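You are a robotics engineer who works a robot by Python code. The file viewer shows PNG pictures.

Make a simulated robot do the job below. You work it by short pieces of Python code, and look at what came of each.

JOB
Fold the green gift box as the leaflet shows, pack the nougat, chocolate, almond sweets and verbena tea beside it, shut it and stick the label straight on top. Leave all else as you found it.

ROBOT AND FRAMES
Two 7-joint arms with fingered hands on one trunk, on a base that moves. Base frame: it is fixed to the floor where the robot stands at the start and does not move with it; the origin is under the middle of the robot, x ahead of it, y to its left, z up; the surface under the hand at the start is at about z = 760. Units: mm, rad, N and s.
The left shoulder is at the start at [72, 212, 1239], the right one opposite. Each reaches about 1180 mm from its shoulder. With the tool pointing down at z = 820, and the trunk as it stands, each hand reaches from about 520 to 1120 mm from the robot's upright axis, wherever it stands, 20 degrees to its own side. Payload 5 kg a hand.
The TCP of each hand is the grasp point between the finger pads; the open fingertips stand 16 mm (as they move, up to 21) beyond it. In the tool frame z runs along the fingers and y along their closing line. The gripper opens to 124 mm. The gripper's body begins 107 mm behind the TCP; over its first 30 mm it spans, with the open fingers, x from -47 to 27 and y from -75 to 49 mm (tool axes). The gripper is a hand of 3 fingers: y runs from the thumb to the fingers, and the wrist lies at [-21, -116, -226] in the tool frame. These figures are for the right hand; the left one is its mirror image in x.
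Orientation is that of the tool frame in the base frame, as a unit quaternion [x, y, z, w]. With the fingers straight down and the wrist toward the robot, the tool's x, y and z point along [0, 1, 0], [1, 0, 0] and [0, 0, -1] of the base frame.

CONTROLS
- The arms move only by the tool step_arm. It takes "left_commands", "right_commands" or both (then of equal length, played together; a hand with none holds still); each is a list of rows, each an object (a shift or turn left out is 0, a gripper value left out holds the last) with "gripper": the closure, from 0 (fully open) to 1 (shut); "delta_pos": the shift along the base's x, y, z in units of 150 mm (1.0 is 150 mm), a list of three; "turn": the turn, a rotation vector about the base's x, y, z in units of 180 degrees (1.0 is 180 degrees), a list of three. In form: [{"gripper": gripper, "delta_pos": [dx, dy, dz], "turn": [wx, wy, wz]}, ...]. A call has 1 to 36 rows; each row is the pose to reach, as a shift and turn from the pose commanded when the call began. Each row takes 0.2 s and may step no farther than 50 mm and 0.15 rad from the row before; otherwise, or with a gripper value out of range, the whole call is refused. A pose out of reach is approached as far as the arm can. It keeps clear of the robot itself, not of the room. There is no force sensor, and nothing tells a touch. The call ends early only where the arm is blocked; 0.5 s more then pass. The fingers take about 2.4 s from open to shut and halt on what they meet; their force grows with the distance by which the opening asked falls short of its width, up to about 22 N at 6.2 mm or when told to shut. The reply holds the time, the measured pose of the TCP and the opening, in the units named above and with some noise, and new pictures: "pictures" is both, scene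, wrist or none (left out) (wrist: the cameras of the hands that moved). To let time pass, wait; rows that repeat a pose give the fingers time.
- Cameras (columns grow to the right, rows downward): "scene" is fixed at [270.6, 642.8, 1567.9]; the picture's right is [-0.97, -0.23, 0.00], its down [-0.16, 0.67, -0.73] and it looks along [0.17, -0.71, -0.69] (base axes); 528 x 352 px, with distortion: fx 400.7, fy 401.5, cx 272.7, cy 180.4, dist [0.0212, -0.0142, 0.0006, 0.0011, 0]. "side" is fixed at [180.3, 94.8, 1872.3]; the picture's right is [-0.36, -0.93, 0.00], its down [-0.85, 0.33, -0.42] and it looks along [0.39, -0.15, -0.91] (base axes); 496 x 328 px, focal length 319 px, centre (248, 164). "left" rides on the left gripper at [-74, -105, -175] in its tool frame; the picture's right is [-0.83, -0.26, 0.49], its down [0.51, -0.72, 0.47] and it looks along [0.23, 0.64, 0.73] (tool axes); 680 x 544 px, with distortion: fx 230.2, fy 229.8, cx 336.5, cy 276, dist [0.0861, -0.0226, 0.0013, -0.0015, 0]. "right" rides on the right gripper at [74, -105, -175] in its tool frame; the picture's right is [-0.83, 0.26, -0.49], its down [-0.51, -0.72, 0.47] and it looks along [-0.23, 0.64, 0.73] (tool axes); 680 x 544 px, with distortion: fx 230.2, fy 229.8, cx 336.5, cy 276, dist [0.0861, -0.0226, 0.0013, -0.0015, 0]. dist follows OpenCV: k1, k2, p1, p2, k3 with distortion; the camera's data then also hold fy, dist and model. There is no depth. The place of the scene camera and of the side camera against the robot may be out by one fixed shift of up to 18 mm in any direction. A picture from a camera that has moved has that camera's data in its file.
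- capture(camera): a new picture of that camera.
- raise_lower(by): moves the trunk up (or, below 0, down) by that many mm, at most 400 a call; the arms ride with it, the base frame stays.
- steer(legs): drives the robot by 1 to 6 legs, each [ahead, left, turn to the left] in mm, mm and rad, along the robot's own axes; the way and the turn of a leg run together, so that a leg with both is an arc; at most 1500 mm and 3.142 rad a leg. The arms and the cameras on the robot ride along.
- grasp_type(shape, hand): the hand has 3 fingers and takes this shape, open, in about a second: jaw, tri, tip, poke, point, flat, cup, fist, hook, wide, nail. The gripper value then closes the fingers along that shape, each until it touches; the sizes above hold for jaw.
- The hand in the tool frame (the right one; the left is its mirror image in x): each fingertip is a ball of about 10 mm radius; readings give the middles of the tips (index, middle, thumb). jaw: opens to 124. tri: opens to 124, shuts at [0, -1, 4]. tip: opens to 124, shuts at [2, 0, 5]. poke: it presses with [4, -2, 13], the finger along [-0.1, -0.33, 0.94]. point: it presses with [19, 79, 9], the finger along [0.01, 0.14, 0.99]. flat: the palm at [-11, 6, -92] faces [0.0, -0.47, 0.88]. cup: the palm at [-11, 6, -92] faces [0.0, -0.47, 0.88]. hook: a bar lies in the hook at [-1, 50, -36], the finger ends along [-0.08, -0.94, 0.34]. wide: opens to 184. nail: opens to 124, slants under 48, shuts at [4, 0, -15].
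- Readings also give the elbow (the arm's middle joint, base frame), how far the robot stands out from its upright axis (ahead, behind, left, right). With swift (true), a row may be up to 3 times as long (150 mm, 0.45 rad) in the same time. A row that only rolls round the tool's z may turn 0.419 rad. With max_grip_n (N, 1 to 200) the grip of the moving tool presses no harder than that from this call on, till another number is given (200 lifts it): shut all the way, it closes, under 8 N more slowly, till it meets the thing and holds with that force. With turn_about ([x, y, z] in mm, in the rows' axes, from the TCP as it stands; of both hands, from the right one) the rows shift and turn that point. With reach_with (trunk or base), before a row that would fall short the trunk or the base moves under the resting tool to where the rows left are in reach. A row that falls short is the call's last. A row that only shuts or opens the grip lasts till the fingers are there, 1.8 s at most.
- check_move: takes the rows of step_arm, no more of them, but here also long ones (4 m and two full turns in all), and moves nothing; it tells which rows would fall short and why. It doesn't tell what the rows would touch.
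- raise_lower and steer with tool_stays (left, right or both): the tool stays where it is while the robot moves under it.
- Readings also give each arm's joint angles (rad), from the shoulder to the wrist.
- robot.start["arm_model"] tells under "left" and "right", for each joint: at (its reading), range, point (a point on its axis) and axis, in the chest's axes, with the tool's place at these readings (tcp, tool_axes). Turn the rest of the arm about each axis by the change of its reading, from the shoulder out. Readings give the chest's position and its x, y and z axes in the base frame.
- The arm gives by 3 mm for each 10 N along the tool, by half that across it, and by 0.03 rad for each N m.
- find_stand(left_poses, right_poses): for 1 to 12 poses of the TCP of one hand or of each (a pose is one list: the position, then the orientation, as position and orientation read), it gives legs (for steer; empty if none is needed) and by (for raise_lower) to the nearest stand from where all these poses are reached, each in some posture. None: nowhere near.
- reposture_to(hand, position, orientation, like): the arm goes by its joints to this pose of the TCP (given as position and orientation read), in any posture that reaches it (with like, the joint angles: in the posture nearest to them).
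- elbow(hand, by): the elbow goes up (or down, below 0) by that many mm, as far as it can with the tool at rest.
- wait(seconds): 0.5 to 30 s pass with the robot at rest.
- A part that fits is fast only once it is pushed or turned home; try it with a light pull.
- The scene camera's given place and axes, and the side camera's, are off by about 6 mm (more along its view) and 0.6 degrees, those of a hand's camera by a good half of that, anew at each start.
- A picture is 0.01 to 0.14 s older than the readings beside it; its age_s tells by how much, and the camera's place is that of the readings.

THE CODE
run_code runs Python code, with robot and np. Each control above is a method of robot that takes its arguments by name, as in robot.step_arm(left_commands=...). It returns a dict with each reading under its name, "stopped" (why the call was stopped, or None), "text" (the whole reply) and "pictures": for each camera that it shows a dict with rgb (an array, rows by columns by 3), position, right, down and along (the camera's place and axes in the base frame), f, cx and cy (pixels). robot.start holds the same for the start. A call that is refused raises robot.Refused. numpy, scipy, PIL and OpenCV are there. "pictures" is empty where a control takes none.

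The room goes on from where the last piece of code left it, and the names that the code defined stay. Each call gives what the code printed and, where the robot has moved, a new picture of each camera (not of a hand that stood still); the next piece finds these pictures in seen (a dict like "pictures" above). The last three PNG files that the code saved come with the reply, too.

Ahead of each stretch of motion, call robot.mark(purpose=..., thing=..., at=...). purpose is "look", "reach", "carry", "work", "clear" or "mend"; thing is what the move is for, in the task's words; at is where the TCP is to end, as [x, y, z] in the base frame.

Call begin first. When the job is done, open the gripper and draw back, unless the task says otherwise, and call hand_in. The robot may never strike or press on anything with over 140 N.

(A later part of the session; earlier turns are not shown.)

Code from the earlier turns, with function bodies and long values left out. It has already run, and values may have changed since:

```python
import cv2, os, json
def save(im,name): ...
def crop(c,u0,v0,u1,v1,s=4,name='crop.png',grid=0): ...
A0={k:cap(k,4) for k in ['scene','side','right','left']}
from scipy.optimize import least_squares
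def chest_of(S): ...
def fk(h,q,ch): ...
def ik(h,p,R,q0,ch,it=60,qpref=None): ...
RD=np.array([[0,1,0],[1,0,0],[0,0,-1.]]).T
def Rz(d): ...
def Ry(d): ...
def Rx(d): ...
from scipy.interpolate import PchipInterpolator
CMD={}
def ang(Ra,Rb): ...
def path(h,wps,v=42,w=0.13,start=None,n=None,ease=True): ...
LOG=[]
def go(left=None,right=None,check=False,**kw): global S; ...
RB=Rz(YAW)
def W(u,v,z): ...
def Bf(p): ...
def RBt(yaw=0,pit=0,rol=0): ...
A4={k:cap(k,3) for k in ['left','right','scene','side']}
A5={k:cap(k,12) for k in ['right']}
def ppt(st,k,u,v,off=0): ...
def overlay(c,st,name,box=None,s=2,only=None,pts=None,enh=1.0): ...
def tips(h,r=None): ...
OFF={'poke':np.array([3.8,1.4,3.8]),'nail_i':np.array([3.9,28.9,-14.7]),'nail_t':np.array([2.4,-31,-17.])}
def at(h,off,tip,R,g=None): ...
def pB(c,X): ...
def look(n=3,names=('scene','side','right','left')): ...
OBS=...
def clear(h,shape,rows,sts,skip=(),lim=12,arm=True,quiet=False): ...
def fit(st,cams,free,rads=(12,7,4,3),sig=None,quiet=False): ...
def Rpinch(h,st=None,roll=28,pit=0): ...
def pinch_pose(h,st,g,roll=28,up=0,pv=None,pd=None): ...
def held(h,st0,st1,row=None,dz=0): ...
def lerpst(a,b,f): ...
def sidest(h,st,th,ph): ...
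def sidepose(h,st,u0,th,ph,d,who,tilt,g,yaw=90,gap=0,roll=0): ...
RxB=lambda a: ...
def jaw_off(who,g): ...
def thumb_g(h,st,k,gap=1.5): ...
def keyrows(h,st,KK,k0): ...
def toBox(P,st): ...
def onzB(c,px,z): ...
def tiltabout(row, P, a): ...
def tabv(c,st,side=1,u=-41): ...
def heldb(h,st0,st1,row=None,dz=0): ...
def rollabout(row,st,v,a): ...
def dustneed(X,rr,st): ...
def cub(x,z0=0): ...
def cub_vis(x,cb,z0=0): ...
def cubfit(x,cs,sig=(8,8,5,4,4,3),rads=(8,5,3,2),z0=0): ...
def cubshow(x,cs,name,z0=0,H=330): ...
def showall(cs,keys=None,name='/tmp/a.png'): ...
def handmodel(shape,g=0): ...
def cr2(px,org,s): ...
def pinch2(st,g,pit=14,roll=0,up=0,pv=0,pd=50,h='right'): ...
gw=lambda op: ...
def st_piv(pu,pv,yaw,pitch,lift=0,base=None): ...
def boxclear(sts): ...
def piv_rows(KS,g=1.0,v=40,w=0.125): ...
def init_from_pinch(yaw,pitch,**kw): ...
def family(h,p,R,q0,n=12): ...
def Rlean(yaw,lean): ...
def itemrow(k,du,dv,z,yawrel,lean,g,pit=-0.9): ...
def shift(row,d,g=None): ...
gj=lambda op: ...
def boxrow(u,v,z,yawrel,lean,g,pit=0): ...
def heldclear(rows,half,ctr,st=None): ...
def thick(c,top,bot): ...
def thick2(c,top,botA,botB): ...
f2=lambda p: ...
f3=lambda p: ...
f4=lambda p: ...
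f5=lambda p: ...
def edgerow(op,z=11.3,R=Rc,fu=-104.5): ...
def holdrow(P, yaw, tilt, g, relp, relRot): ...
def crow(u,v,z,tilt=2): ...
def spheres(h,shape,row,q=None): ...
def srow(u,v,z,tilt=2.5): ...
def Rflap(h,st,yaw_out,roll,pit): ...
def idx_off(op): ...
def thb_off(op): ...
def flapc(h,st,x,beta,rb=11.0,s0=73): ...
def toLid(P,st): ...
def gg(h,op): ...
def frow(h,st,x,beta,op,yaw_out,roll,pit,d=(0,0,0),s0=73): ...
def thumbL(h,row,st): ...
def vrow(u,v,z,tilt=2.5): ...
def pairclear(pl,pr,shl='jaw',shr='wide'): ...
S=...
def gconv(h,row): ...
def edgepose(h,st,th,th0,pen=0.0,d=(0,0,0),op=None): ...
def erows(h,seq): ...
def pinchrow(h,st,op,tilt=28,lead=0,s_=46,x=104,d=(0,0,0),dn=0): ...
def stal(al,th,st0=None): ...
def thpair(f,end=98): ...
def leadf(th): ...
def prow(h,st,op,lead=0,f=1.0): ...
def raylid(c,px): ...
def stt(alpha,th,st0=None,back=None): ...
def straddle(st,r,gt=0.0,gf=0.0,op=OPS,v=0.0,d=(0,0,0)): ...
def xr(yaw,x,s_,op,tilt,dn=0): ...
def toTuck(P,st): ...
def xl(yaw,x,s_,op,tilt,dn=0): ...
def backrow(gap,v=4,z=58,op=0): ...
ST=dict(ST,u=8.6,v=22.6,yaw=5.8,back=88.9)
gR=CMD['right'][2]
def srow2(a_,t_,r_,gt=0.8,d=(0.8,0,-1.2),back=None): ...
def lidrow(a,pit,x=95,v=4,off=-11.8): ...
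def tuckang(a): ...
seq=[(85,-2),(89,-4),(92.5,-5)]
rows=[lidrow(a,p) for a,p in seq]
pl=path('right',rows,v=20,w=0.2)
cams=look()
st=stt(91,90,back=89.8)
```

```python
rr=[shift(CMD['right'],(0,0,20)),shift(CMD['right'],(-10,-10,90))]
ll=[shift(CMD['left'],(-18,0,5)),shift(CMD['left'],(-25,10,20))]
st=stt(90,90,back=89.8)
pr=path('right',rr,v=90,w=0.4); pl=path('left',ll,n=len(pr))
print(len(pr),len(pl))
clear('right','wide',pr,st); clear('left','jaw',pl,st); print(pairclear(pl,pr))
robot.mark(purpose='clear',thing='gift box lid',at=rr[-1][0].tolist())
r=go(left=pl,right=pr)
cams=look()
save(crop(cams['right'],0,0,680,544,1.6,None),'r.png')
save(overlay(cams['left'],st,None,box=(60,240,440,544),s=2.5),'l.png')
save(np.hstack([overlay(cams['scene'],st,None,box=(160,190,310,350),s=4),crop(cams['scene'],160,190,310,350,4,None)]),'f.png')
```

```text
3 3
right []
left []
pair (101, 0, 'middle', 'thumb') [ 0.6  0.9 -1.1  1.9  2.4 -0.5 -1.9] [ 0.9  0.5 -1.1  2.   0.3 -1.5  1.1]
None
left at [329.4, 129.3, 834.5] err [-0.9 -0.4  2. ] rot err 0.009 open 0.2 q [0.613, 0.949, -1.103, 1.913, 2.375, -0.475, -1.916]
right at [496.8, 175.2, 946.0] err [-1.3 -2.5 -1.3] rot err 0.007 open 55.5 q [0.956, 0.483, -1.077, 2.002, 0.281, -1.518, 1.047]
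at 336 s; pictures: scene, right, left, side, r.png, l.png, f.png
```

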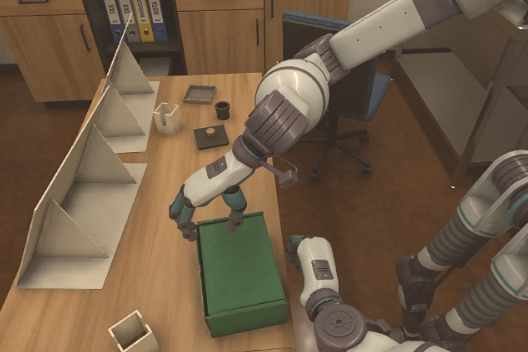

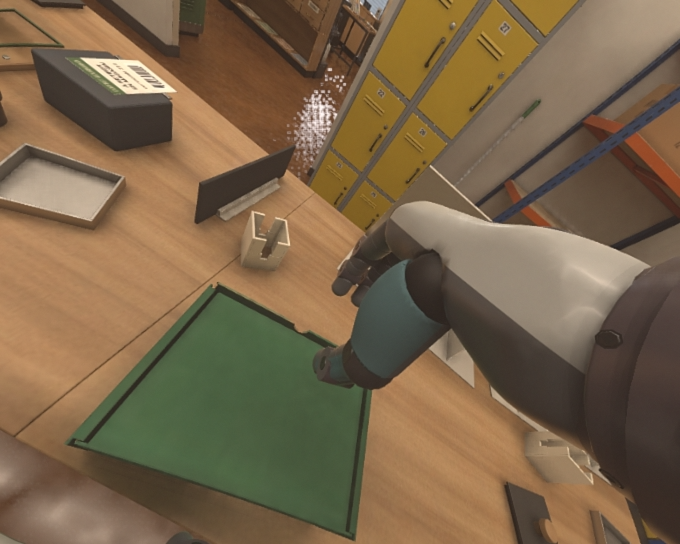

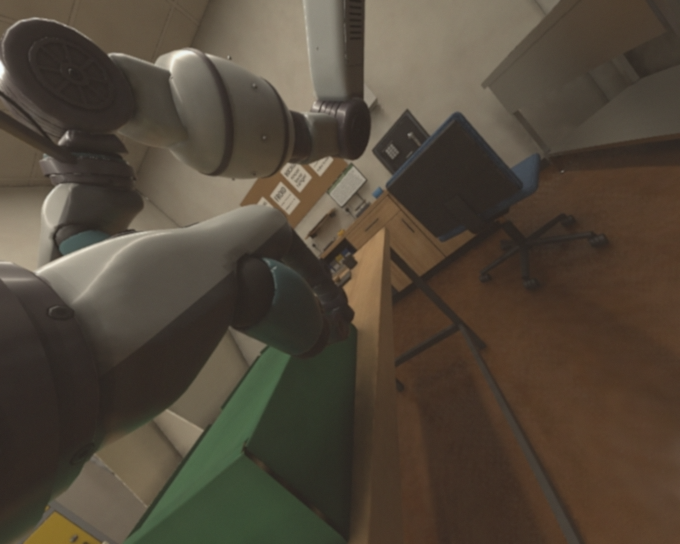

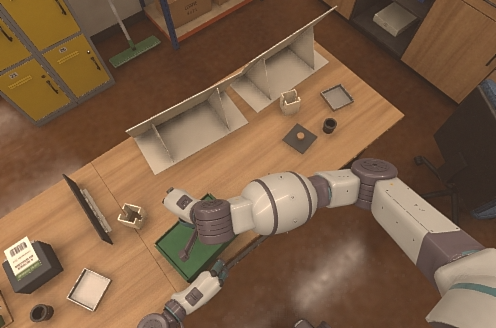

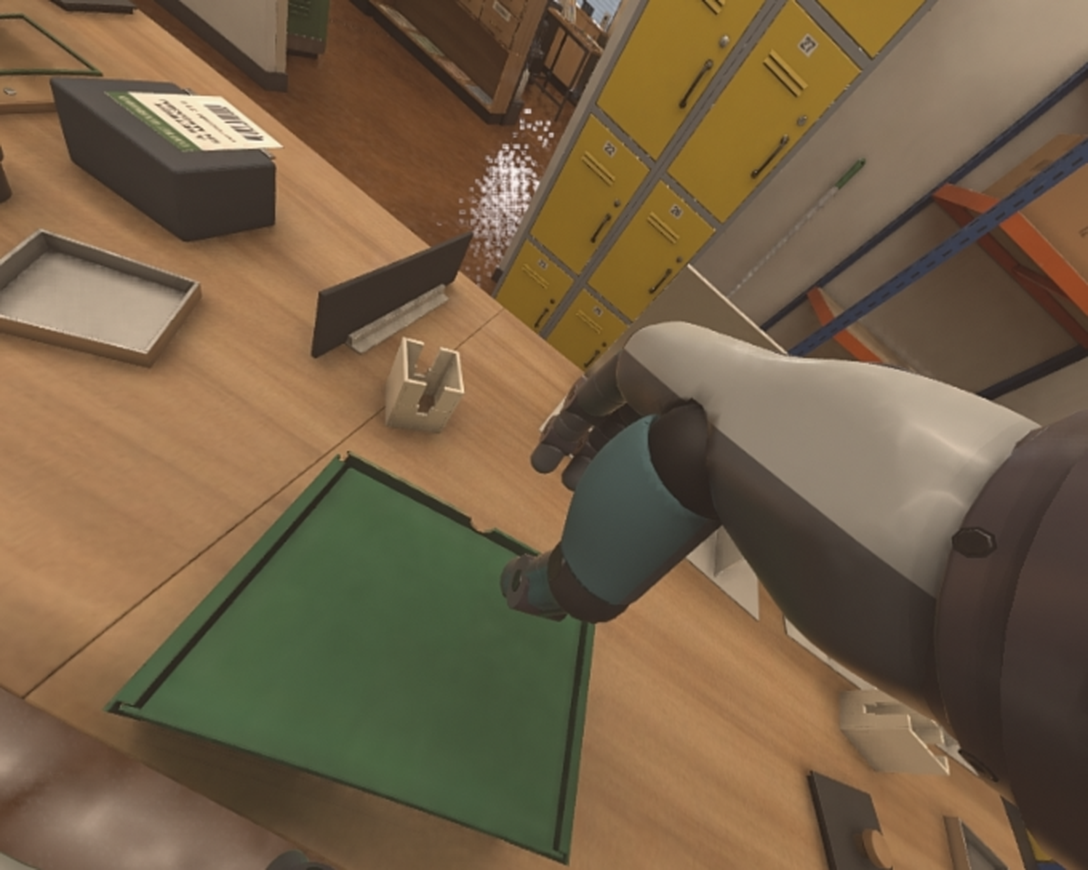

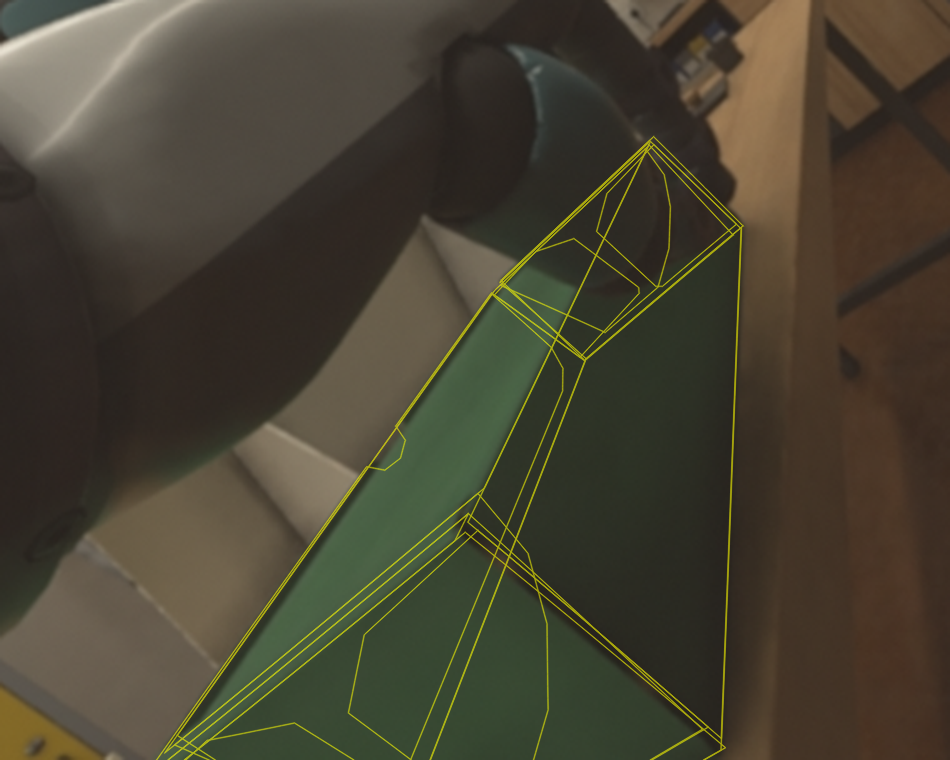

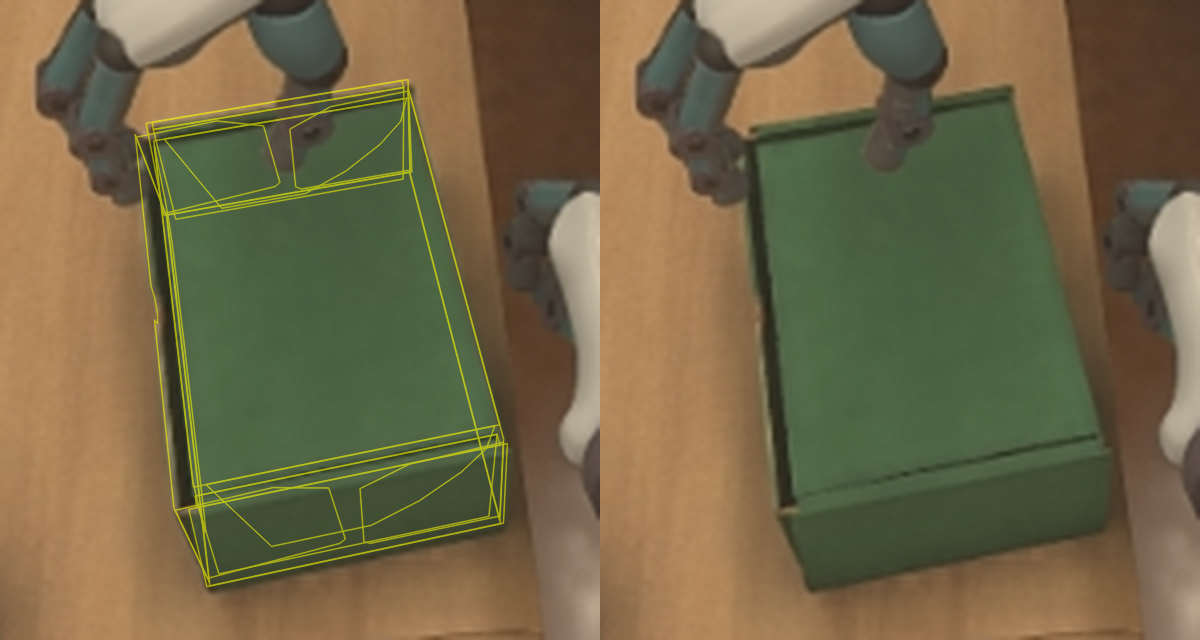

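```python
cams=look(6)
st=stt(91,90,back=89.8)
st2=fit(st,[cams['right'],cams['left'],cams['scene'],cams['side']],['u','v','yaw','back','lid','front','sideL','sideR'],rads=(6,4,3))
save(overlay(cams['right'],st2,None,box=(40,260,400,544),s=3),'r.png')
save(crop(cams['right'],10,20,210,170,5,None,grid=20),'lab_r.png')
save(crop(cams['side'],0,220,80,310,10,None,grid=10),'lab_s.png')
CAMS_SHUT=cams
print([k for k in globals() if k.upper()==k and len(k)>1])
```

```text
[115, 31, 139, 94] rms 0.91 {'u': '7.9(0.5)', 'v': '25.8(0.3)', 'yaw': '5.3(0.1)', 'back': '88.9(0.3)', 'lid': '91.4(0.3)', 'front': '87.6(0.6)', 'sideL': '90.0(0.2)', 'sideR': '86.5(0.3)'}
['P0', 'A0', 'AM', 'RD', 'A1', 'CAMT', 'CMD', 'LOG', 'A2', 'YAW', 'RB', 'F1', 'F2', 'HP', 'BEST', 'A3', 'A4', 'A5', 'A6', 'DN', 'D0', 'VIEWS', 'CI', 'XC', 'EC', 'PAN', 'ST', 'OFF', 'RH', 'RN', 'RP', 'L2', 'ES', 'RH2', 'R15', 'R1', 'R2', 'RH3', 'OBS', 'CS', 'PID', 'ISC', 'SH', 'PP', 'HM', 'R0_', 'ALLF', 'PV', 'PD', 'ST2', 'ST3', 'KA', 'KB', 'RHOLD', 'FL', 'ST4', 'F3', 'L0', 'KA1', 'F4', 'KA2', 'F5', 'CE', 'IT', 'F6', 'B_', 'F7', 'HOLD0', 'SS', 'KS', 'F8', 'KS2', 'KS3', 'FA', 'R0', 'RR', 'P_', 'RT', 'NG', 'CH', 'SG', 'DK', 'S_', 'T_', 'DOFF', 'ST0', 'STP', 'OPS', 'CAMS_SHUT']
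at 336 s; pictures: r.png, lab_r.png, lab_s.png
```

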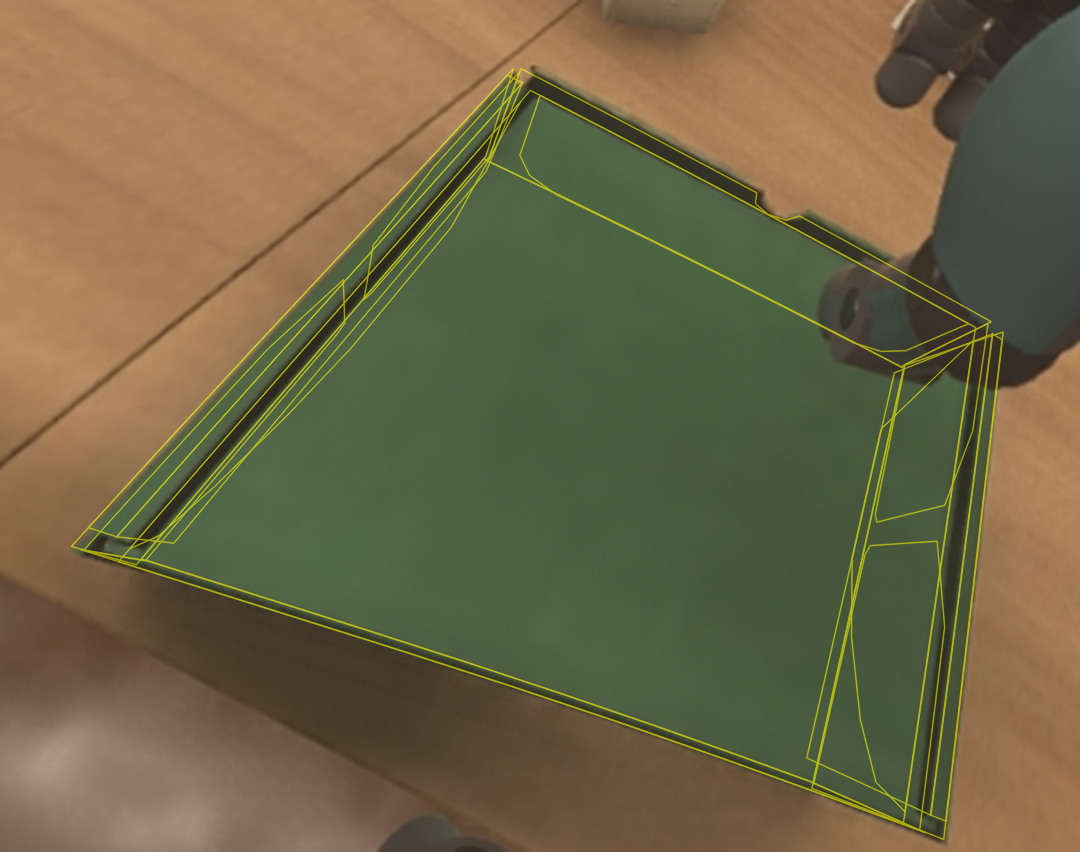

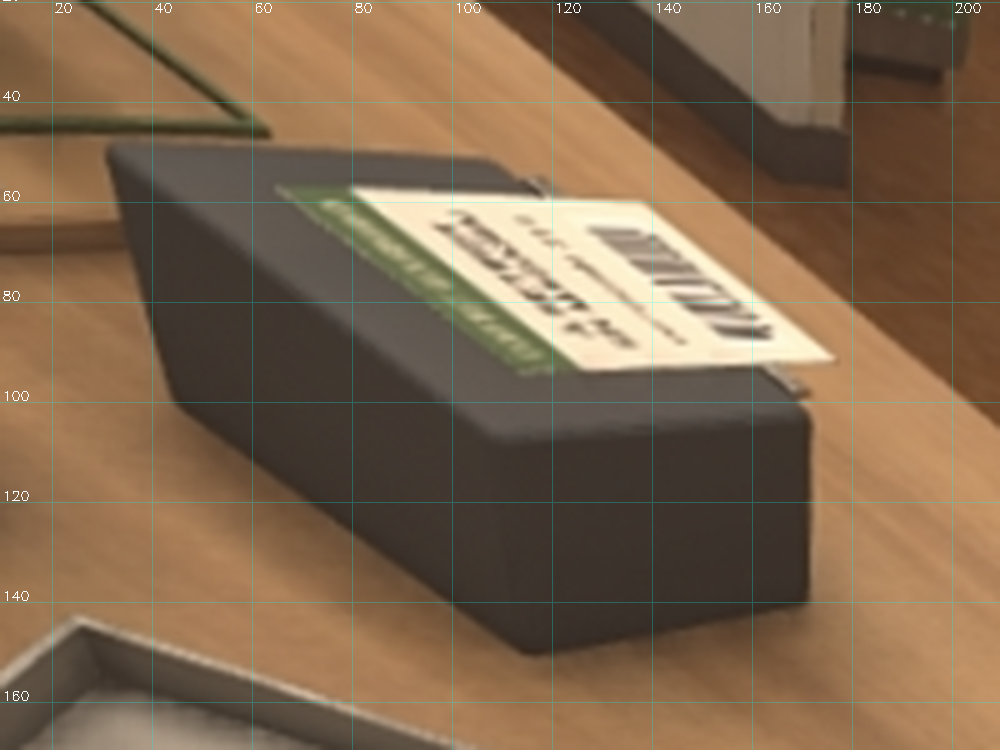

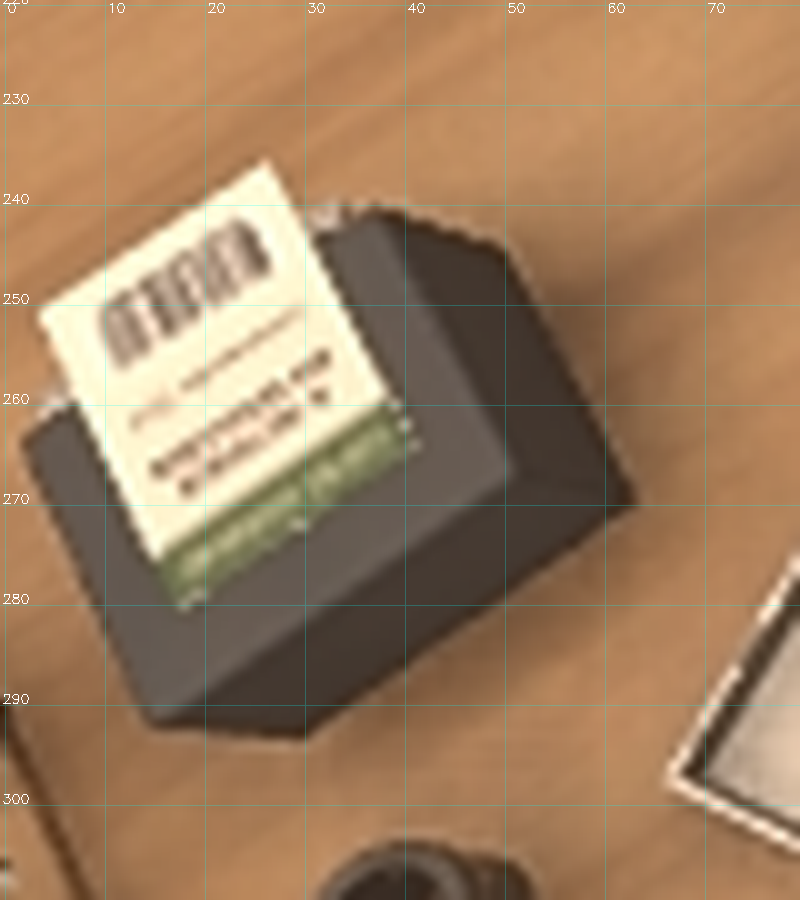

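```python
STS=dict(st2)
cr,cs=cams['right'],cams['side']
P={'L far-r':((26.1,235.5),(176.5,90.9)),'L far-l':((3.4,251.1),(137.9,60.1)),'L near-l':((17.5,280.4),(64.5,56.9)),'L near-r':((41.4,264.1),(113.9,94.5)),
'D near-r':((50.7,266.3),(107.5,107.1)),'D near-l':((14.3,291.7),(30.5,48.9)),'D far-l':((1.5,263.8),(107.9,51.5)),'D far-r':((37.3,240.2),(171.5,101.5)),
'b near-r':((63.2,270),(115.5,150.9)),'b near-l':((30,293.5),(44.5,99.9)),'b far-r':((50,243.8),(171.1,139.9))}
def tri2(obs):
    x0=np.array([300,450,80.])
    f=lambda X:np.concatenate([pB(c,X[None])[0]-np.array(p) for c,p in obs])
    so=least_squares(f,x0); return so.x,so.fun
for k,(a,b) in P.items():
    X,e=tri2([(cs,a),(cr,b)]); print(k,X.round(1),e.round(1))
print(OBS)
```

```text
L far-r [375.1 448.4  72.3] [-0.  0.  0. -0.]
L far-l [378.  524.4  70.9] [ 0.  -0.5 -0.2  0.1]
L near-l [263.4 528.3  71.1] [-0.  -0.2 -0.1  0. ]
L near-r [260.4 451.   71.3] [-0.  -0.3 -0.1  0. ]
D near-r [234.4 434.5  67.3] [ 0.1  0.6  0.2 -0.1]
D near-l [239.  551.4  67.5] [ 0.1  0.4  0.1 -0.1]
D far-l [345.2 546.2  68.8] [-0.  -0.4 -0.2  0.1]
D far-r [338.6 427.3  71.4] [ 0.  -0.4 -0.2  0. ]
b near-r [234.7 433.5  -4.3] [-0.1 -0.6 -0.2  0.1]
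b near-l [237.2 548.5  -2.4] [-0.1 -0.3 -0.1  0.1]
b far-r [339.7 427.5  -2. ] [-0.   0.2  0.1 -0. ]
{'sign': (345, 262, -2, 150, 22, 100), 'disp': (325, 490, -2, 62, 62, 105), 'cup': (135, 535, 0, 27, 27, 55), 'rack': (250, 790, -2, 75, 150, 330), 'easel': (426, -217, -8.1, 100, 212, 272), 'easel2': (365, -686, -2, 100, 210, 275), 'holder2': (240, -585, 20, 36, 36, 86), 'knob': (85, -520, 20, 52, 52, 25), 'cup2': (20, -610, 0, 27, 27, 55), 'tray': (107, 405, 25, 52, 52, 25), 'easelfoot': (398, -212, -6.8, 105, 212, 6), 'holder': (214.0, 152.4, -56.5, 30, 30, 86)}
at 336 s; pictures: none, as the robot has not moved
```

```python
OBS['disp']=(289.5,490,-2.3,54,60,72)
print(S['text'])
print(OFF)
print([ (j['range']) for j in robot.start['arm_model']['left']['joints']] if 'joints' in robot.start['arm_model']['left'] else robot.start['arm_model']['left'])
seenc=set()
for r in LOG:
    k=[kk for kk in r if 'chest' in kk]
    t=tuple(np.round(np.array(r[k[0]])/15).astype(int))
    if t not in seenc:
        seenc.add(t); print([np.round(r[kk],2).tolist() for kk in k], Bf(r[k[0]]).round())
```

```text
time: 336.1
left_position: [329.4, 129.3, 834.5]
left_orientation: [0.923, 0.178, 0.17, 0.296]
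left_opening: 0.2
left_shape: jaw
left_fingertips: [[-8.4, 6.2, 5.7], [15.7, 2.5, 1.8], [0.8, -4.9, 2.2]]
left_joint angles: [0.613, 0.949, -1.103, 1.913, 2.375, -0.475, -1.916]
left_elbow: [-138.5, 542.8, 1089.6]
right_position: [496.8, 175.2, 946.0]
right_orientation: [0.531, 0.846, 0.035, 0.021]
right_opening: 55.5
right_shape: wide
right_fingertips: [[9.4, 37.5, 4.7], [-15.8, 37.8, 5.6], [0.4, -38.7, 3.9]]
right_joint angles: [0.956, 0.483, -1.077, 2.002, 0.281, -1.518, 1.047]
right_elbow: [359.5, -328.2, 1055.5]
left joints allow a turn about the tool's z of: [4.189, -1.745]
right joints allow a turn about the tool's z of: [0.698, -4.189]
trunk travel left (down, up): [-544.0, 20.0]
robot x, y, heading: [-88.0, -65.3, 0.346]
stands out: [714.0, 260.0, 674.0, 493.0]
chest position: [-89.5, -60.5, 1364.3]
chest axes: [[0.9227, 0.3305, -0.1987], [-0.3372, 0.9414, 0.0], [0.1871, 0.067, 0.9801]]
{'poke': array([3.8, 1.4, 3.8]), 'nail_i': array([  3.9,  28.9, -14.7]), 'nail_t': array([  2.4, -31. , -17. ]), 'point': array([18.6, 77.1, -0.5])}
{'at': [0.66165, 0.80948, 0.11362, 1.96891, 0.7737, -1.47376, 0.21136], 'range': [[-1.15192, 2.96706], [-0.40143, 2.56563], [-2.56563, 2.56563], [0.03491, 2.51327], [-2.86234, 2.86234], [-2.00713, 2.00713], [-3.00197, 3.00197]], 'point': [[20.0, 127.9, 0.0], [20.0, 211.7, 0.0], [80.8, 315.6, -78.1], [249.1, 560.9, -236.1], [345.7, 556.4, -127.0], [499.3, 493.8, 123.3], [548.8, 493.8, 99.3]], 'axis': [[0.0, -1.0, 0.0], [0.7889, 0.0, 0.6145], [-0.4239, -0.7239, 0.5443], [0.5314, -0.6854, -0.4978], [-0.5117, 0.2086, -0.8335], [-0.0916, -0.9778, -0.1885], [-0.8999, 0.0002, 0.4362]], 'slides': [False, False, False, False, False, False, False], 'tcp': [705.2, 472.4, -24.5], 'tool_axes': [[0.0, 1.0, -0.0003], [0.8899, 0.0001, 0.4562], [0.4562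, -0.0003, -0.8899]]}
[[-158.2, -85.0, 1247.5], [[0.84, 0.29, -0.46], [-0.33, 0.94, 0.0], [0.43, 0.15, 0.89]]] [-652.   -3.  487.]
[[-40.3, -43.6, 1248.6], [[0.84, 0.3, -0.46], [-0.34, 0.94, 0.0], [0.43, 0.15, 0.89]]] [-527.   -3.  489.]
[[-37.5, -42.1, 1245.0], [[0.84, 0.3, -0.46], [-0.34, 0.94, 0.0], [0.43, 0.16, 0.89]]] [-523.   -3.  485.]
[[-41.3, -43.5, 1253.5], [[0.84, 0.3, -0.45], [-0.34, 0.94, 0.0], [0.43, 0.15, 0.89]]] [-528.   -3.  493.]
[[-27.7, -37.9, 1180.9], [[0.8, 0.29, -0.53], [-0.34, 0.94, 0.0], [0.5, 0.18, 0.85]]] [-513.   -2.  421.]
[[-37.9, -41.7, 1237.3], [[0.83, 0.3, -0.47], [-0.34, 0.94, 0.0], [0.44, 0.16, 0.88]]] [-524.   -3.  477.]
[[-37.2, -41.6, 1237.5], [[0.83, 0.3, -0.47], [-0.34, 0.94, 0.0], [0.44, 0.16, 0.88]]] [-523.   -3.  477.]
[[-88.6, -59.9, 1365.2], [[0.92, 0.33, -0.2], [-0.34, 0.94, 0.0], [0.19, 0.07, 0.98]]] [-578.   -2.  605.]
at 336 s; pictures: none, as the robot has not moved
```

```python
th=[]
for n in ['P0','A0','A1','A2','A3','A4','A5','A6']:
    d=globals()[n]
    if 'rgb' in d: d={'x':d}
    for k,c_ in d.items():
        if isinstance(c_,dict) and 'rgb' in c_ and c_['rgb'].shape[1]==680:
            im=cv2.resize(c_['rgb'],(340,272)).copy(); cv2.putText(im,n+k,(5,20),0,0.7,(255,255,0),2); th.append(im)
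print(len(th))
while len(th)%4: th.append(np.zeros_like(th[0]))
save(np.vstack([np.hstack(th[i:i+4]) for i in range(0,len(th),4)]),'f.png')
```

```text
14
at 336 s; pictures: f.png
```

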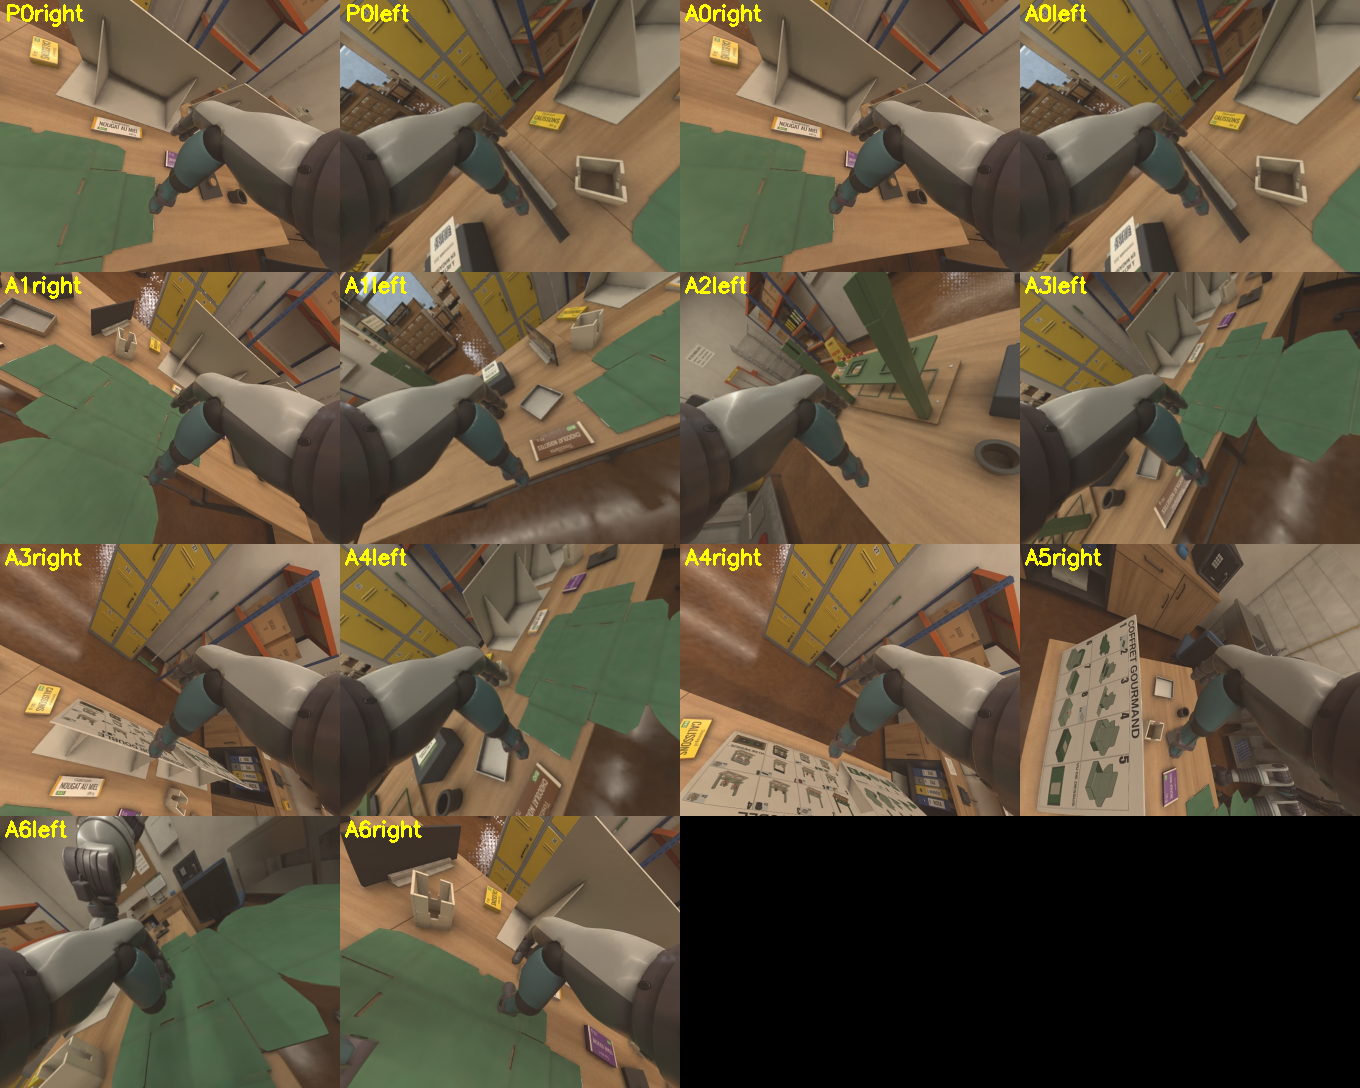

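```python
c5=A5['right']
K=np.array([[230.2,0,336.5],[0,229.8,276],[0,0,1]]); Dd=np.array([0.0861,-0.0226,0.0013,-0.0015,0])
src=np.array([[232,141],[246,540],[30,530],[72,197]],np.float32)
su=cv2.undistortPoints(src[:,None],K,Dd)[:,0]
Wd,Hd=1500,960
Hm=cv2.getPerspectiveTransform(np.array([[0,0],[Wd,0],[Wd,Hd],[0,Hd]],np.float32),su.astype(np.float32))
gx,gy=np.meshgrid(np.arange(Wd),np.arange(Hd)); Pn=cv2.perspectiveTransform(np.dstack([gx,gy]).astype(np.float32),Hm).reshape(-1,2)
uv,_=cv2.projectPoints(np.c_[Pn,np.ones(len(Pn))].astype(float),np.zeros(3),np.zeros(3),K,Dd); uv=uv.reshape(Hd,Wd,2).astype(np.float32)
im=cv2.remap(c5['rgb'],uv[...,0],uv[...,1],cv2.INTER_LANCZOS4)
save(np.clip(im.astype(float)*1.4,0,255).astype(np.uint8),'leaf.png')
save(crop(A0['left'],130,400,330,544,5,None),'l.png')
save(crop(A4['left'],80,330,240,520,5,None),'r.png')
```

```text
at 336 s; pictures: leaf.png, l.png, r.png
```

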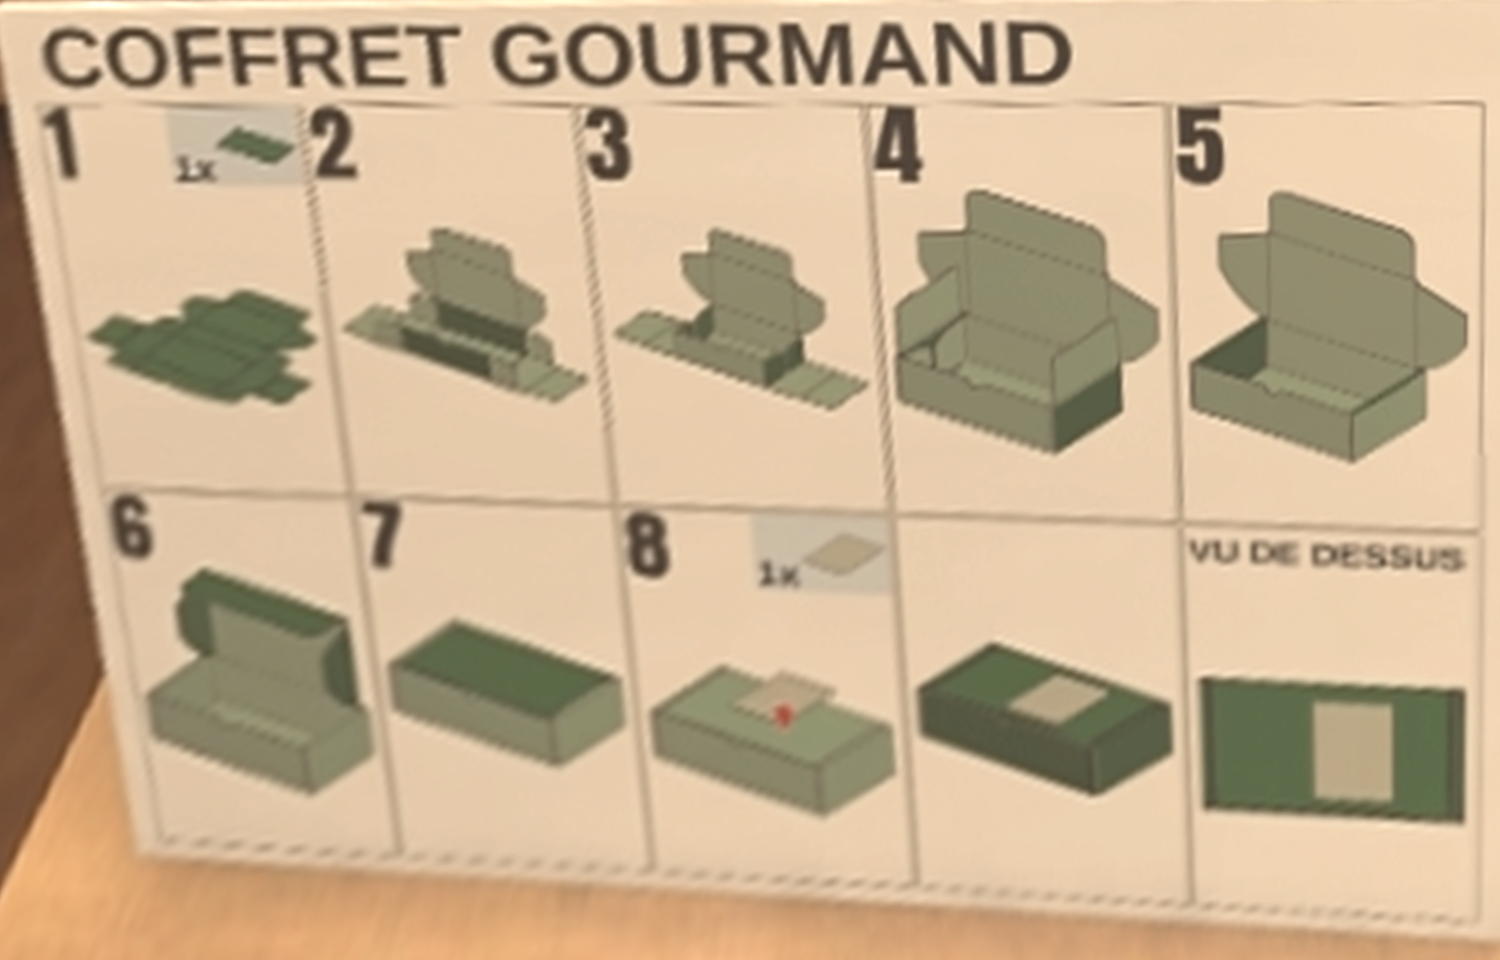

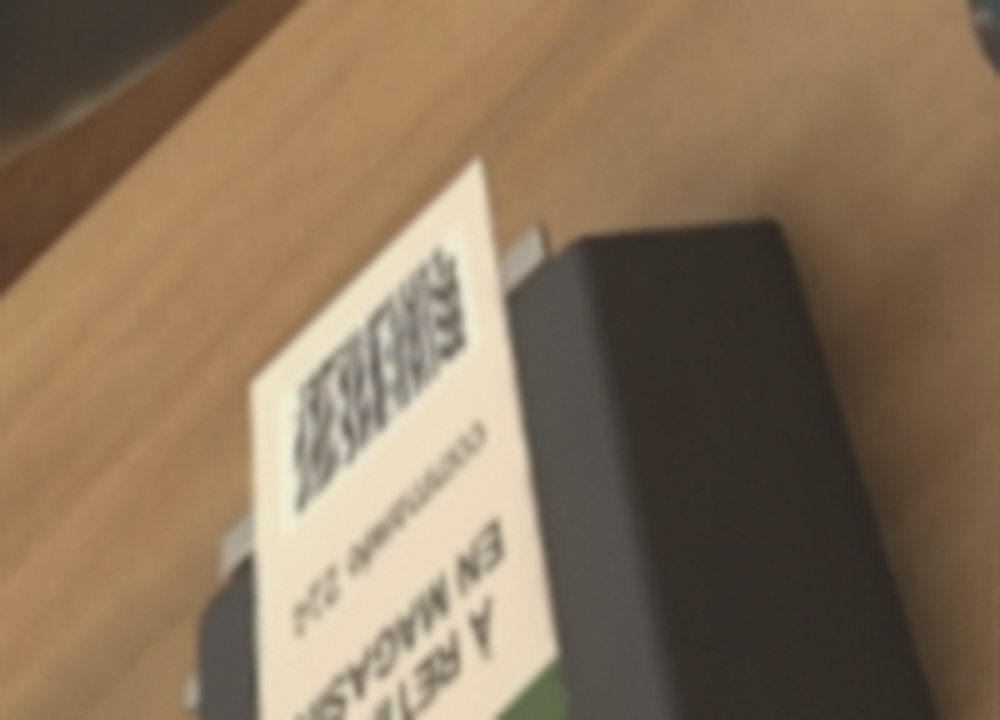

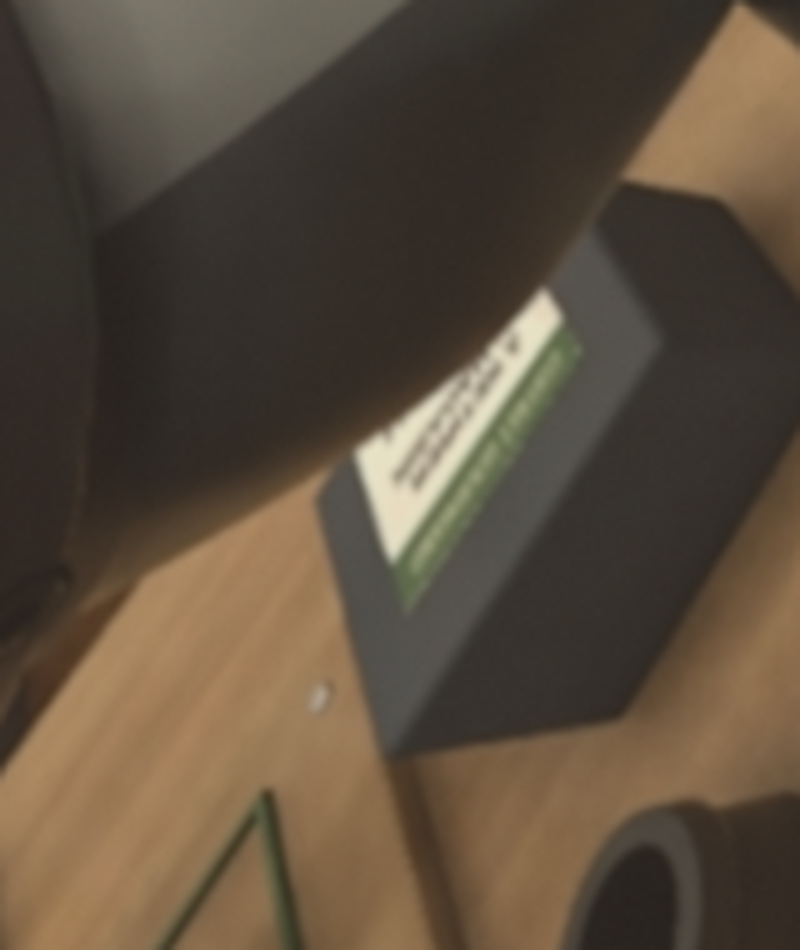

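```python
def chestB(u,z,bow): return W(u,-3,z), RB@Ry(bow)
print(chest_of(S)[1].round(2), chestB(-578,605,11.5)[1].round(2))
CHS={'now':chest_of(S),'-120':chestB(-525,485,27.5),'-184':chestB(-513,421,32)}
def Rlab(yaw,lean): # tool y along +v of a frame with this yaw, fingers leaning toward +u
    return RB@Rz(yaw)@Ry(-lean)@Rz(90)@RD
print((RB.T@Rlab(0,30)).round(2))
lidc=ppt(STS,'lid',-158.5-75.75,18,-1.15); print('lid target',lidc)
for nm,ch in CHS.items():
  for lean in (15,25,35):
    out=[]
    q=np.array([0.66,0.8,0.1,1.5,0.8,-1.2,1.5])
    for P_,yw in (((365,486,150),-2),((365,486,74),-2),((420,484,85),-2),((420,484,160),-2),((230,300,200),2),((lidc[0]+45,lidc[1]+4,94),5.3)):
        R=Rlab(yw,lean); p=W(*P_)-R@np.array([0,0,4.])
        q,ep,er,pts=ik('left',p,R,q,ch,it=80)
        out.append('%4.0f %.2f d%3.0f %s'%(ep,er,np.linalg.norm(pts[5]-pts[1]),q.round(2)))
    print(nm,lean); print('\n'.join(out))
```

```text
[[ 0.9 -0.3  0.2]
 [ 0.3  0.9  0.1]
 [-0.2  0.   1. ]] [[ 0.9 -0.3  0.2]
 [ 0.3  0.9  0.1]
 [-0.2  0.   1. ]]
[[-0.9  0.   0.5]
 [ 0.   1.  -0. ]
 [-0.5  0.  -0.9]]
lid target [ 4.  43.5 83.9]
now 15
   0 0.00 d887 [ 1.2  0.4 -0.5  0.7 -0.1 -1.4  1.7]
   0 0.00 d910 [ 1.2  0.3 -0.4  0.5 -0.1 -1.2  1.7]
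  34 0.01 d922 [ 1.4  0.2 -0.4  0.1 -0.2 -1.   1.8]
  14 0.01 d922 [ 1.5  0.2 -0.3  0.1 -0.3 -1.1  1.7]
 111 0.31 d922 [ 1.5 -0.  -0.4  0.1 -0.3 -1.6  1.9]
 147 0.42 d922 [ 1.3 -0.4 -1.7  0.1  0.9 -1.8  2.4]
now 25
   0 0.00 d858 [ 1.   0.4 -0.3  0.9 -0.2 -1.3  1.8]
   0 0.00 d883 [ 1.   0.3 -0.2  0.7 -0.3 -1.1  1.8]
   7 0.00 d922 [ 1.4  0.2 -0.1  0.1 -0.5 -0.9  1.9]
  11 0.02 d922 [ 1.5  0.2 -0.1  0.1 -0.5 -0.9  1.8]
 133 0.36 d922 [ 1.5 -0.1 -0.2  0.1 -0.6 -1.5  2. ]
 164 0.46 d922 [ 1.3 -0.4 -1.5  0.1  0.6 -1.8  2.6]
now 35
   0 0.00 d835 [ 0.9  0.3 -0.1  1.  -0.3 -1.2  1.8]
   0 0.00 d863 [ 0.9  0.2 -0.   0.9 -0.5 -1.   1.8]
   0 0.00 d908 [ 1.1  0.2  0.   0.5 -0.6 -0.9  1.9]
   0 0.00 d882 [ 1.1  0.2  0.1  0.8 -0.5 -1.   1.7]
   0 0.00 d682 [ 0.7 -0.  -0.   1.6 -0.7 -1.5  1.7]
   0 0.00 d644 [ 0.3 -0.2 -0.4  1.8 -1.  -1.7  2. ]
-120 15
   0 0.00 d813 [ 1.4  0.6 -0.6  1.1  0.1 -1.7  1.7]
   0 0.00 d826 [ 1.4  0.5 -0.5  1.1  0.  -1.6  1.7]
   0 0.00 d876 [ 1.5  0.4 -0.5  0.8 -0.1 -1.5  1.6]
   0 0.00 d865 [ 1.5  0.3 -0.3  0.9 -0.1 -1.6  1.6]
   0 0.00 d665 [ 1.2 -0.2  0.2  1.7 -1.  -1.8  1.1]
  14 0.07 d576 [ 0.7 -0.4 -0.4  1.9 -1.1 -2.   1.5]
-120 25
   0 0.00 d780 [ 1.3  0.5 -0.3  1.3 -0.1 -1.6  1.7]
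   0 0.00 d796 [ 1.2  0.3 -0.1  1.2 -0.3 -1.5  1.6]
   0 0.00 d845 [ 1.3  0.2 -0.1  1.  -0.4 -1.4  1.6]
   0 0.00 d832 [ 1.4  0.2  0.1  1.1 -0.5 -1.4  1.4]
   0 0.00 d630 [ 1.1 -0.2  0.1  1.8 -0.9 -1.8  1.2]
   0 0.00 d565 [ 0.6 -0.4 -0.4  2.  -1.2 -1.9  1.6]
-120 35
   0 0.00 d753 [ 1.2  0.4 -0.1  1.4 -0.2 -1.5  1.7]
   0 0.00 d772 [ 1.1  0.2  0.   1.3 -0.4 -1.3  1.6]
   0 0.00 d820 [ 1.2  0.2  0.1  1.1 -0.5 -1.2  1.6]
   0 0.00 d804 [ 1.3  0.2  0.1  1.2 -0.5 -1.3  1.5]
   0 0.00 d601 [ 1.  -0.1  0.   1.9 -0.8 -1.7  1.4]
   0 0.00 d549 [ 0.6 -0.3 -0.5  2.  -1.2 -1.8  1.8]
-184 15
   0 0.00 d795 [ 1.6  0.7 -0.8  1.2  0.3 -1.8  1.8]
   0 0.00 d803 [ 1.6  0.7 -0.9  1.2  0.4 -1.7  1.9]
   0 0.00 d855 [ 1.7  0.6 -0.9  0.9  0.4 -1.6  1.8]
   0 0.00 d848 [ 1.9  0.6 -1.1  1.   0.5 -1.6  1.8]
   0 0.00 d651 [ 2.3  0.8 -1.8  1.7  1.1 -1.9  2.6]
  43 0.22 d585 [ 2.1  0.5 -1.7  1.9  1.3 -2.   3. ]
-184 25
   0 0.00 d762 [ 1.5  0.6 -0.5  1.4  0.1 -1.7  1.7]
   0 0.00 d771 [ 1.3  0.5 -0.3  1.3 -0.1 -1.6  1.7]
   0 0.00 d822 [ 1.4  0.3 -0.1  1.1 -0.3 -1.5  1.6]
   0 0.00 d814 [ 1.5  0.2  0.1  1.1 -0.5 -1.5  1.4]
   0 0.00 d615 [ 1.2 -0.2  0.1  1.8 -1.  -1.8  1.1]
   9 0.05 d530 [ 0.7 -0.4 -0.4  2.1 -1.2 -2.   1.5]
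-184 35
   0 0.00 d732 [ 1.3  0.5 -0.2  1.5 -0.1 -1.6  1.7]
   0 0.00 d745 [ 1.2  0.3  0.   1.4 -0.4 -1.4  1.6]
   0 0.00 d795 [ 1.3  0.2  0.1  1.2 -0.5 -1.3  1.5]
   0 0.00 d784 [ 1.4  0.1  0.1  1.3 -0.5 -1.4  1.4]
   0 0.00 d583 [ 1.2 -0.2  0.1  1.9 -0.9 -1.8  1.3]
   0 0.00 d520 [ 0.7 -0.4 -0.5  2.1 -1.2 -1.9  1.6]
at 336 s; pictures: none, as the robot has not moved
```

```python
LEAN=37
def labrow(P_,yw,g=None,lean=None):
    R=Rlab(yw,LEAN if lean is None else lean); return [W(*P_)-R@np.array([0,0,4.]),R,g]
print(Bf(CMD['left'][0]),Bf(CMD['right'][0]))
wl=[[W(-105,85,160),RB@Ry(-15)@Rz(-72)@Ry(-28)@RD,0.9],
    [W(10,270,240),RB@Ry(-25)@Rz(-8)@Ry(-8)@RD,0.6],
    [W(220,430,215),RB@Ry(-33)@Rz(55)@RD,0.2],
    labrow((360,486,135),-2,0.0)]
wr=[[W(60,-90,240),RBt(30,-8),gR],[W(90,-240,230),RBt(70,-10),gR]]
pl=path('left',wl,v=44,w=0.14); pr=path('right',wr,v=35,w=0.11)
print(len(pl),len(pr))
clear('left','jaw',pl,STS,lim=40); clear('right','wide',pr,STS,lim=40); pairclear(pl,pr)
r=go(left=pl,right=pr,check=True)
q=np.array(S['left_joint angles'])
for i,row in enumerate(pl):
    q,ep,er,pts=ik('left',row[0],row[1],q,chest_of(S),it=10)
    if i%2==0: print(i,round(ep,1),q.round(2),Bf(pts[3]).round(),Bf(pts[5]).round())
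```

```text
[-119.3   34.    72.5] [ 54.9  22.3 187.3]
24 12
left [(25.5, 0, 'mtip', 'back'), (25.5, 0, 'mtip', 'lid'), (30.2, 0, 'ttip', 'back'), (30.2, 0, 'ttip', 'lid'), (31.3, 0, 'middle', 'back'), (31.3, 0, 'middle', 'lid'), (33.8, 0, 'thumb', 'back'), (33.8, 0, 'thumb', 'lid')]
right []
pair (120, 0, 'middle', 'ttip') [ 1.1 -0.2  0.9  1.1  2.1  0.8 -1.9] [ 1.1  1.  -1.   1.7  1.8 -1.  -0.8]
left hand would fall short: row 14, 15, 16, 17, 18, 19, 20, 21, 22, 23, 24 (row 14: joint 3, 5 at its end (1 is at the shoulder); short by 33.0 mm and 0.14 rad; another posture of the arm reaches the last pose; with reach_with the robot looks for a place from which the rows are in reach)
left fingertips at the last pose, as now bent (base frame): [[633.0, 725.0, 903.0], [613.0, 715.0, 891.0], [627.0, 711.0, 900.0]]
right fingertips at the last pose, as now bent (base frame): [[610.0, -20.0, 992.0], [635.0, -20.0, 992.0], [619.0, -96.0, 981.0]]
0 0.0 [ 0.7  1.  -1.1  2.   2.3 -0.4 -1.8] [-420.  598.  356.] [-156.  271.  215.]
2 0.0 [ 0.9  1.2 -1.4  2.2  2.2 -0.1 -1.5] [-412.  641.  452.] [-189.  293.  292.]
4 0.0 [ 1.2  1.3 -1.7  2.3  2.3  0.2 -1.5] [-422.  658.  503.] [-216.  312.  319.]
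6 0.0 [ 1.2  1.3 -1.7  2.3  2.5  0.5 -1.5] [-436.  666.  523.] [-228.  320.  341.]
8 0.0 [ 1.3  1.4 -1.7  2.3  2.7  0.7 -1.5] [-438.  668.  529.] [-226.  319.  358.]
10 0.0 [ 1.3  1.3 -1.7  2.3  2.8  0.9 -1.5] [-423.  664.  529.] [-207.  312.  368.]
12 5.1 [ 2.   1.1 -2.5  2.2  2.8  1.1 -1. ] [-345.  638.  628.] [-180.  325.  362.]
14 11.3 [ 1.2  1.2 -1.6  2.1  2.8  1.1 -1.1] [-400.  651.  504.] [-138.  340.  330.]
16 39.5 [ 0.3  0.2  0.1  2.   2.8  1.1 -2.3] [-466.  315.  142.] [-64. 313. 329.]
18 0.0 [ 0.7 -0.3  0.6  1.8  2.7  0.9 -2.7] [-317.  104.  200.] [ 18. 346. 358.]
20 0.0 [ 0.9 -0.3  0.7  1.5  2.5  0.9 -2.4] [-252.   99.  248.] [ 94. 359. 345.]
22 0.0 [ 1.  -0.2  0.8  1.2  2.2  0.8 -2. ] [-193.  129.  300.] [177. 372. 314.]
at 336 s; pictures: scene, side
```

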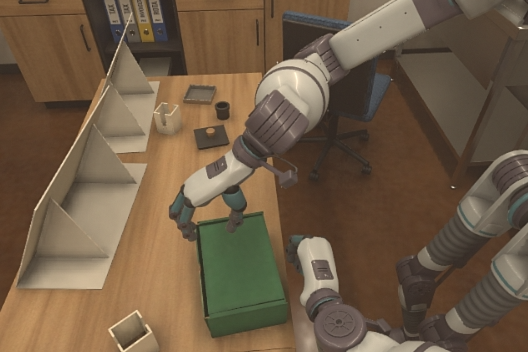

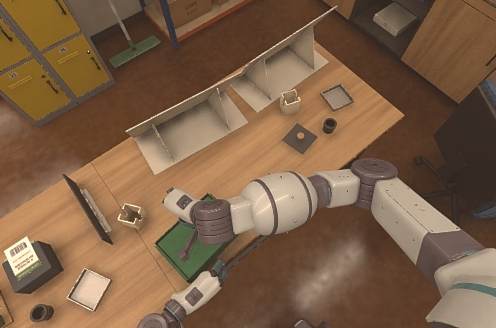

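```python
ch=chest_of(S); q0=np.array(S['left_joint angles'])
tgt=labrow((360,486,135),-2,0.0)
q1,ep,er,pts=ik('left',tgt[0],tgt[1],[0.9,0.4,-0.3,1.0,-0.2,-1.2,1.8],ch,it=10); print(q1.round(2),ep,er)
def jpath(h,qs,N=200):
    qs=np.array(qs); T=np.r_[0,np.cumsum(np.linalg.norm(np.diff(qs,axis=0),axis=1))]; f=PchipInterpolator(T,qs)
    return [fk(h,f(t),ch)[:2] for t in np.linspace(0,T[-1],N)],[f(t) for t in np.linspace(0,T[-1],N)]
PS,QS=jpath('left',[q0,q1],21)
for (p,R),q in list(zip(PS,QS))[::2]: print(Bf(p).round(), (RB.T@R)[:,1].round(2),(RB.T@R)[:,2].round(2))
```

```text
[ 0.9  0.4 -0.3  1.1 -0.2 -1.2  1.9] 3.595093471822542e-13 3.938087247910606e-16
[-121.   34.   75.] [-0.  -0.8  0.6] [ 0.2 -0.6 -0.8]
[-67.  50.  67.] [ 0.1 -0.8  0.5] [ 0.2 -0.5 -0.8]
[-9. 73. 61.] [ 0.2 -0.9  0.4] [ 0.1 -0.4 -0.9]
[ 52. 105.  59.] [ 0.5 -0.8  0.3] [ 0.1 -0.3 -0.9]
[115. 143.  61.] [ 0.7 -0.7  0.2] [ 0.  -0.3 -1. ]
[176. 187.  68.] [ 0.9 -0.4  0.1] [ 0.  -0.2 -1. ]
[233. 238.  78.] [ 1.  -0.1  0.1] [ 0.  -0.3 -1. ]
[283. 295.  90.] [0.9 0.3 0. ] [ 0.1 -0.3 -0.9]
[322. 357. 105.] [0.7 0.7 0. ] [ 0.3 -0.3 -0.9]
[348. 422. 121.] [0.4 0.9 0. ] [ 0.4 -0.2 -0.9]
[358. 486. 138.] [ 0.  1. -0.] [ 0.6 -0.  -0.8]
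at 336 s; pictures: none, as the robot has not moved
```

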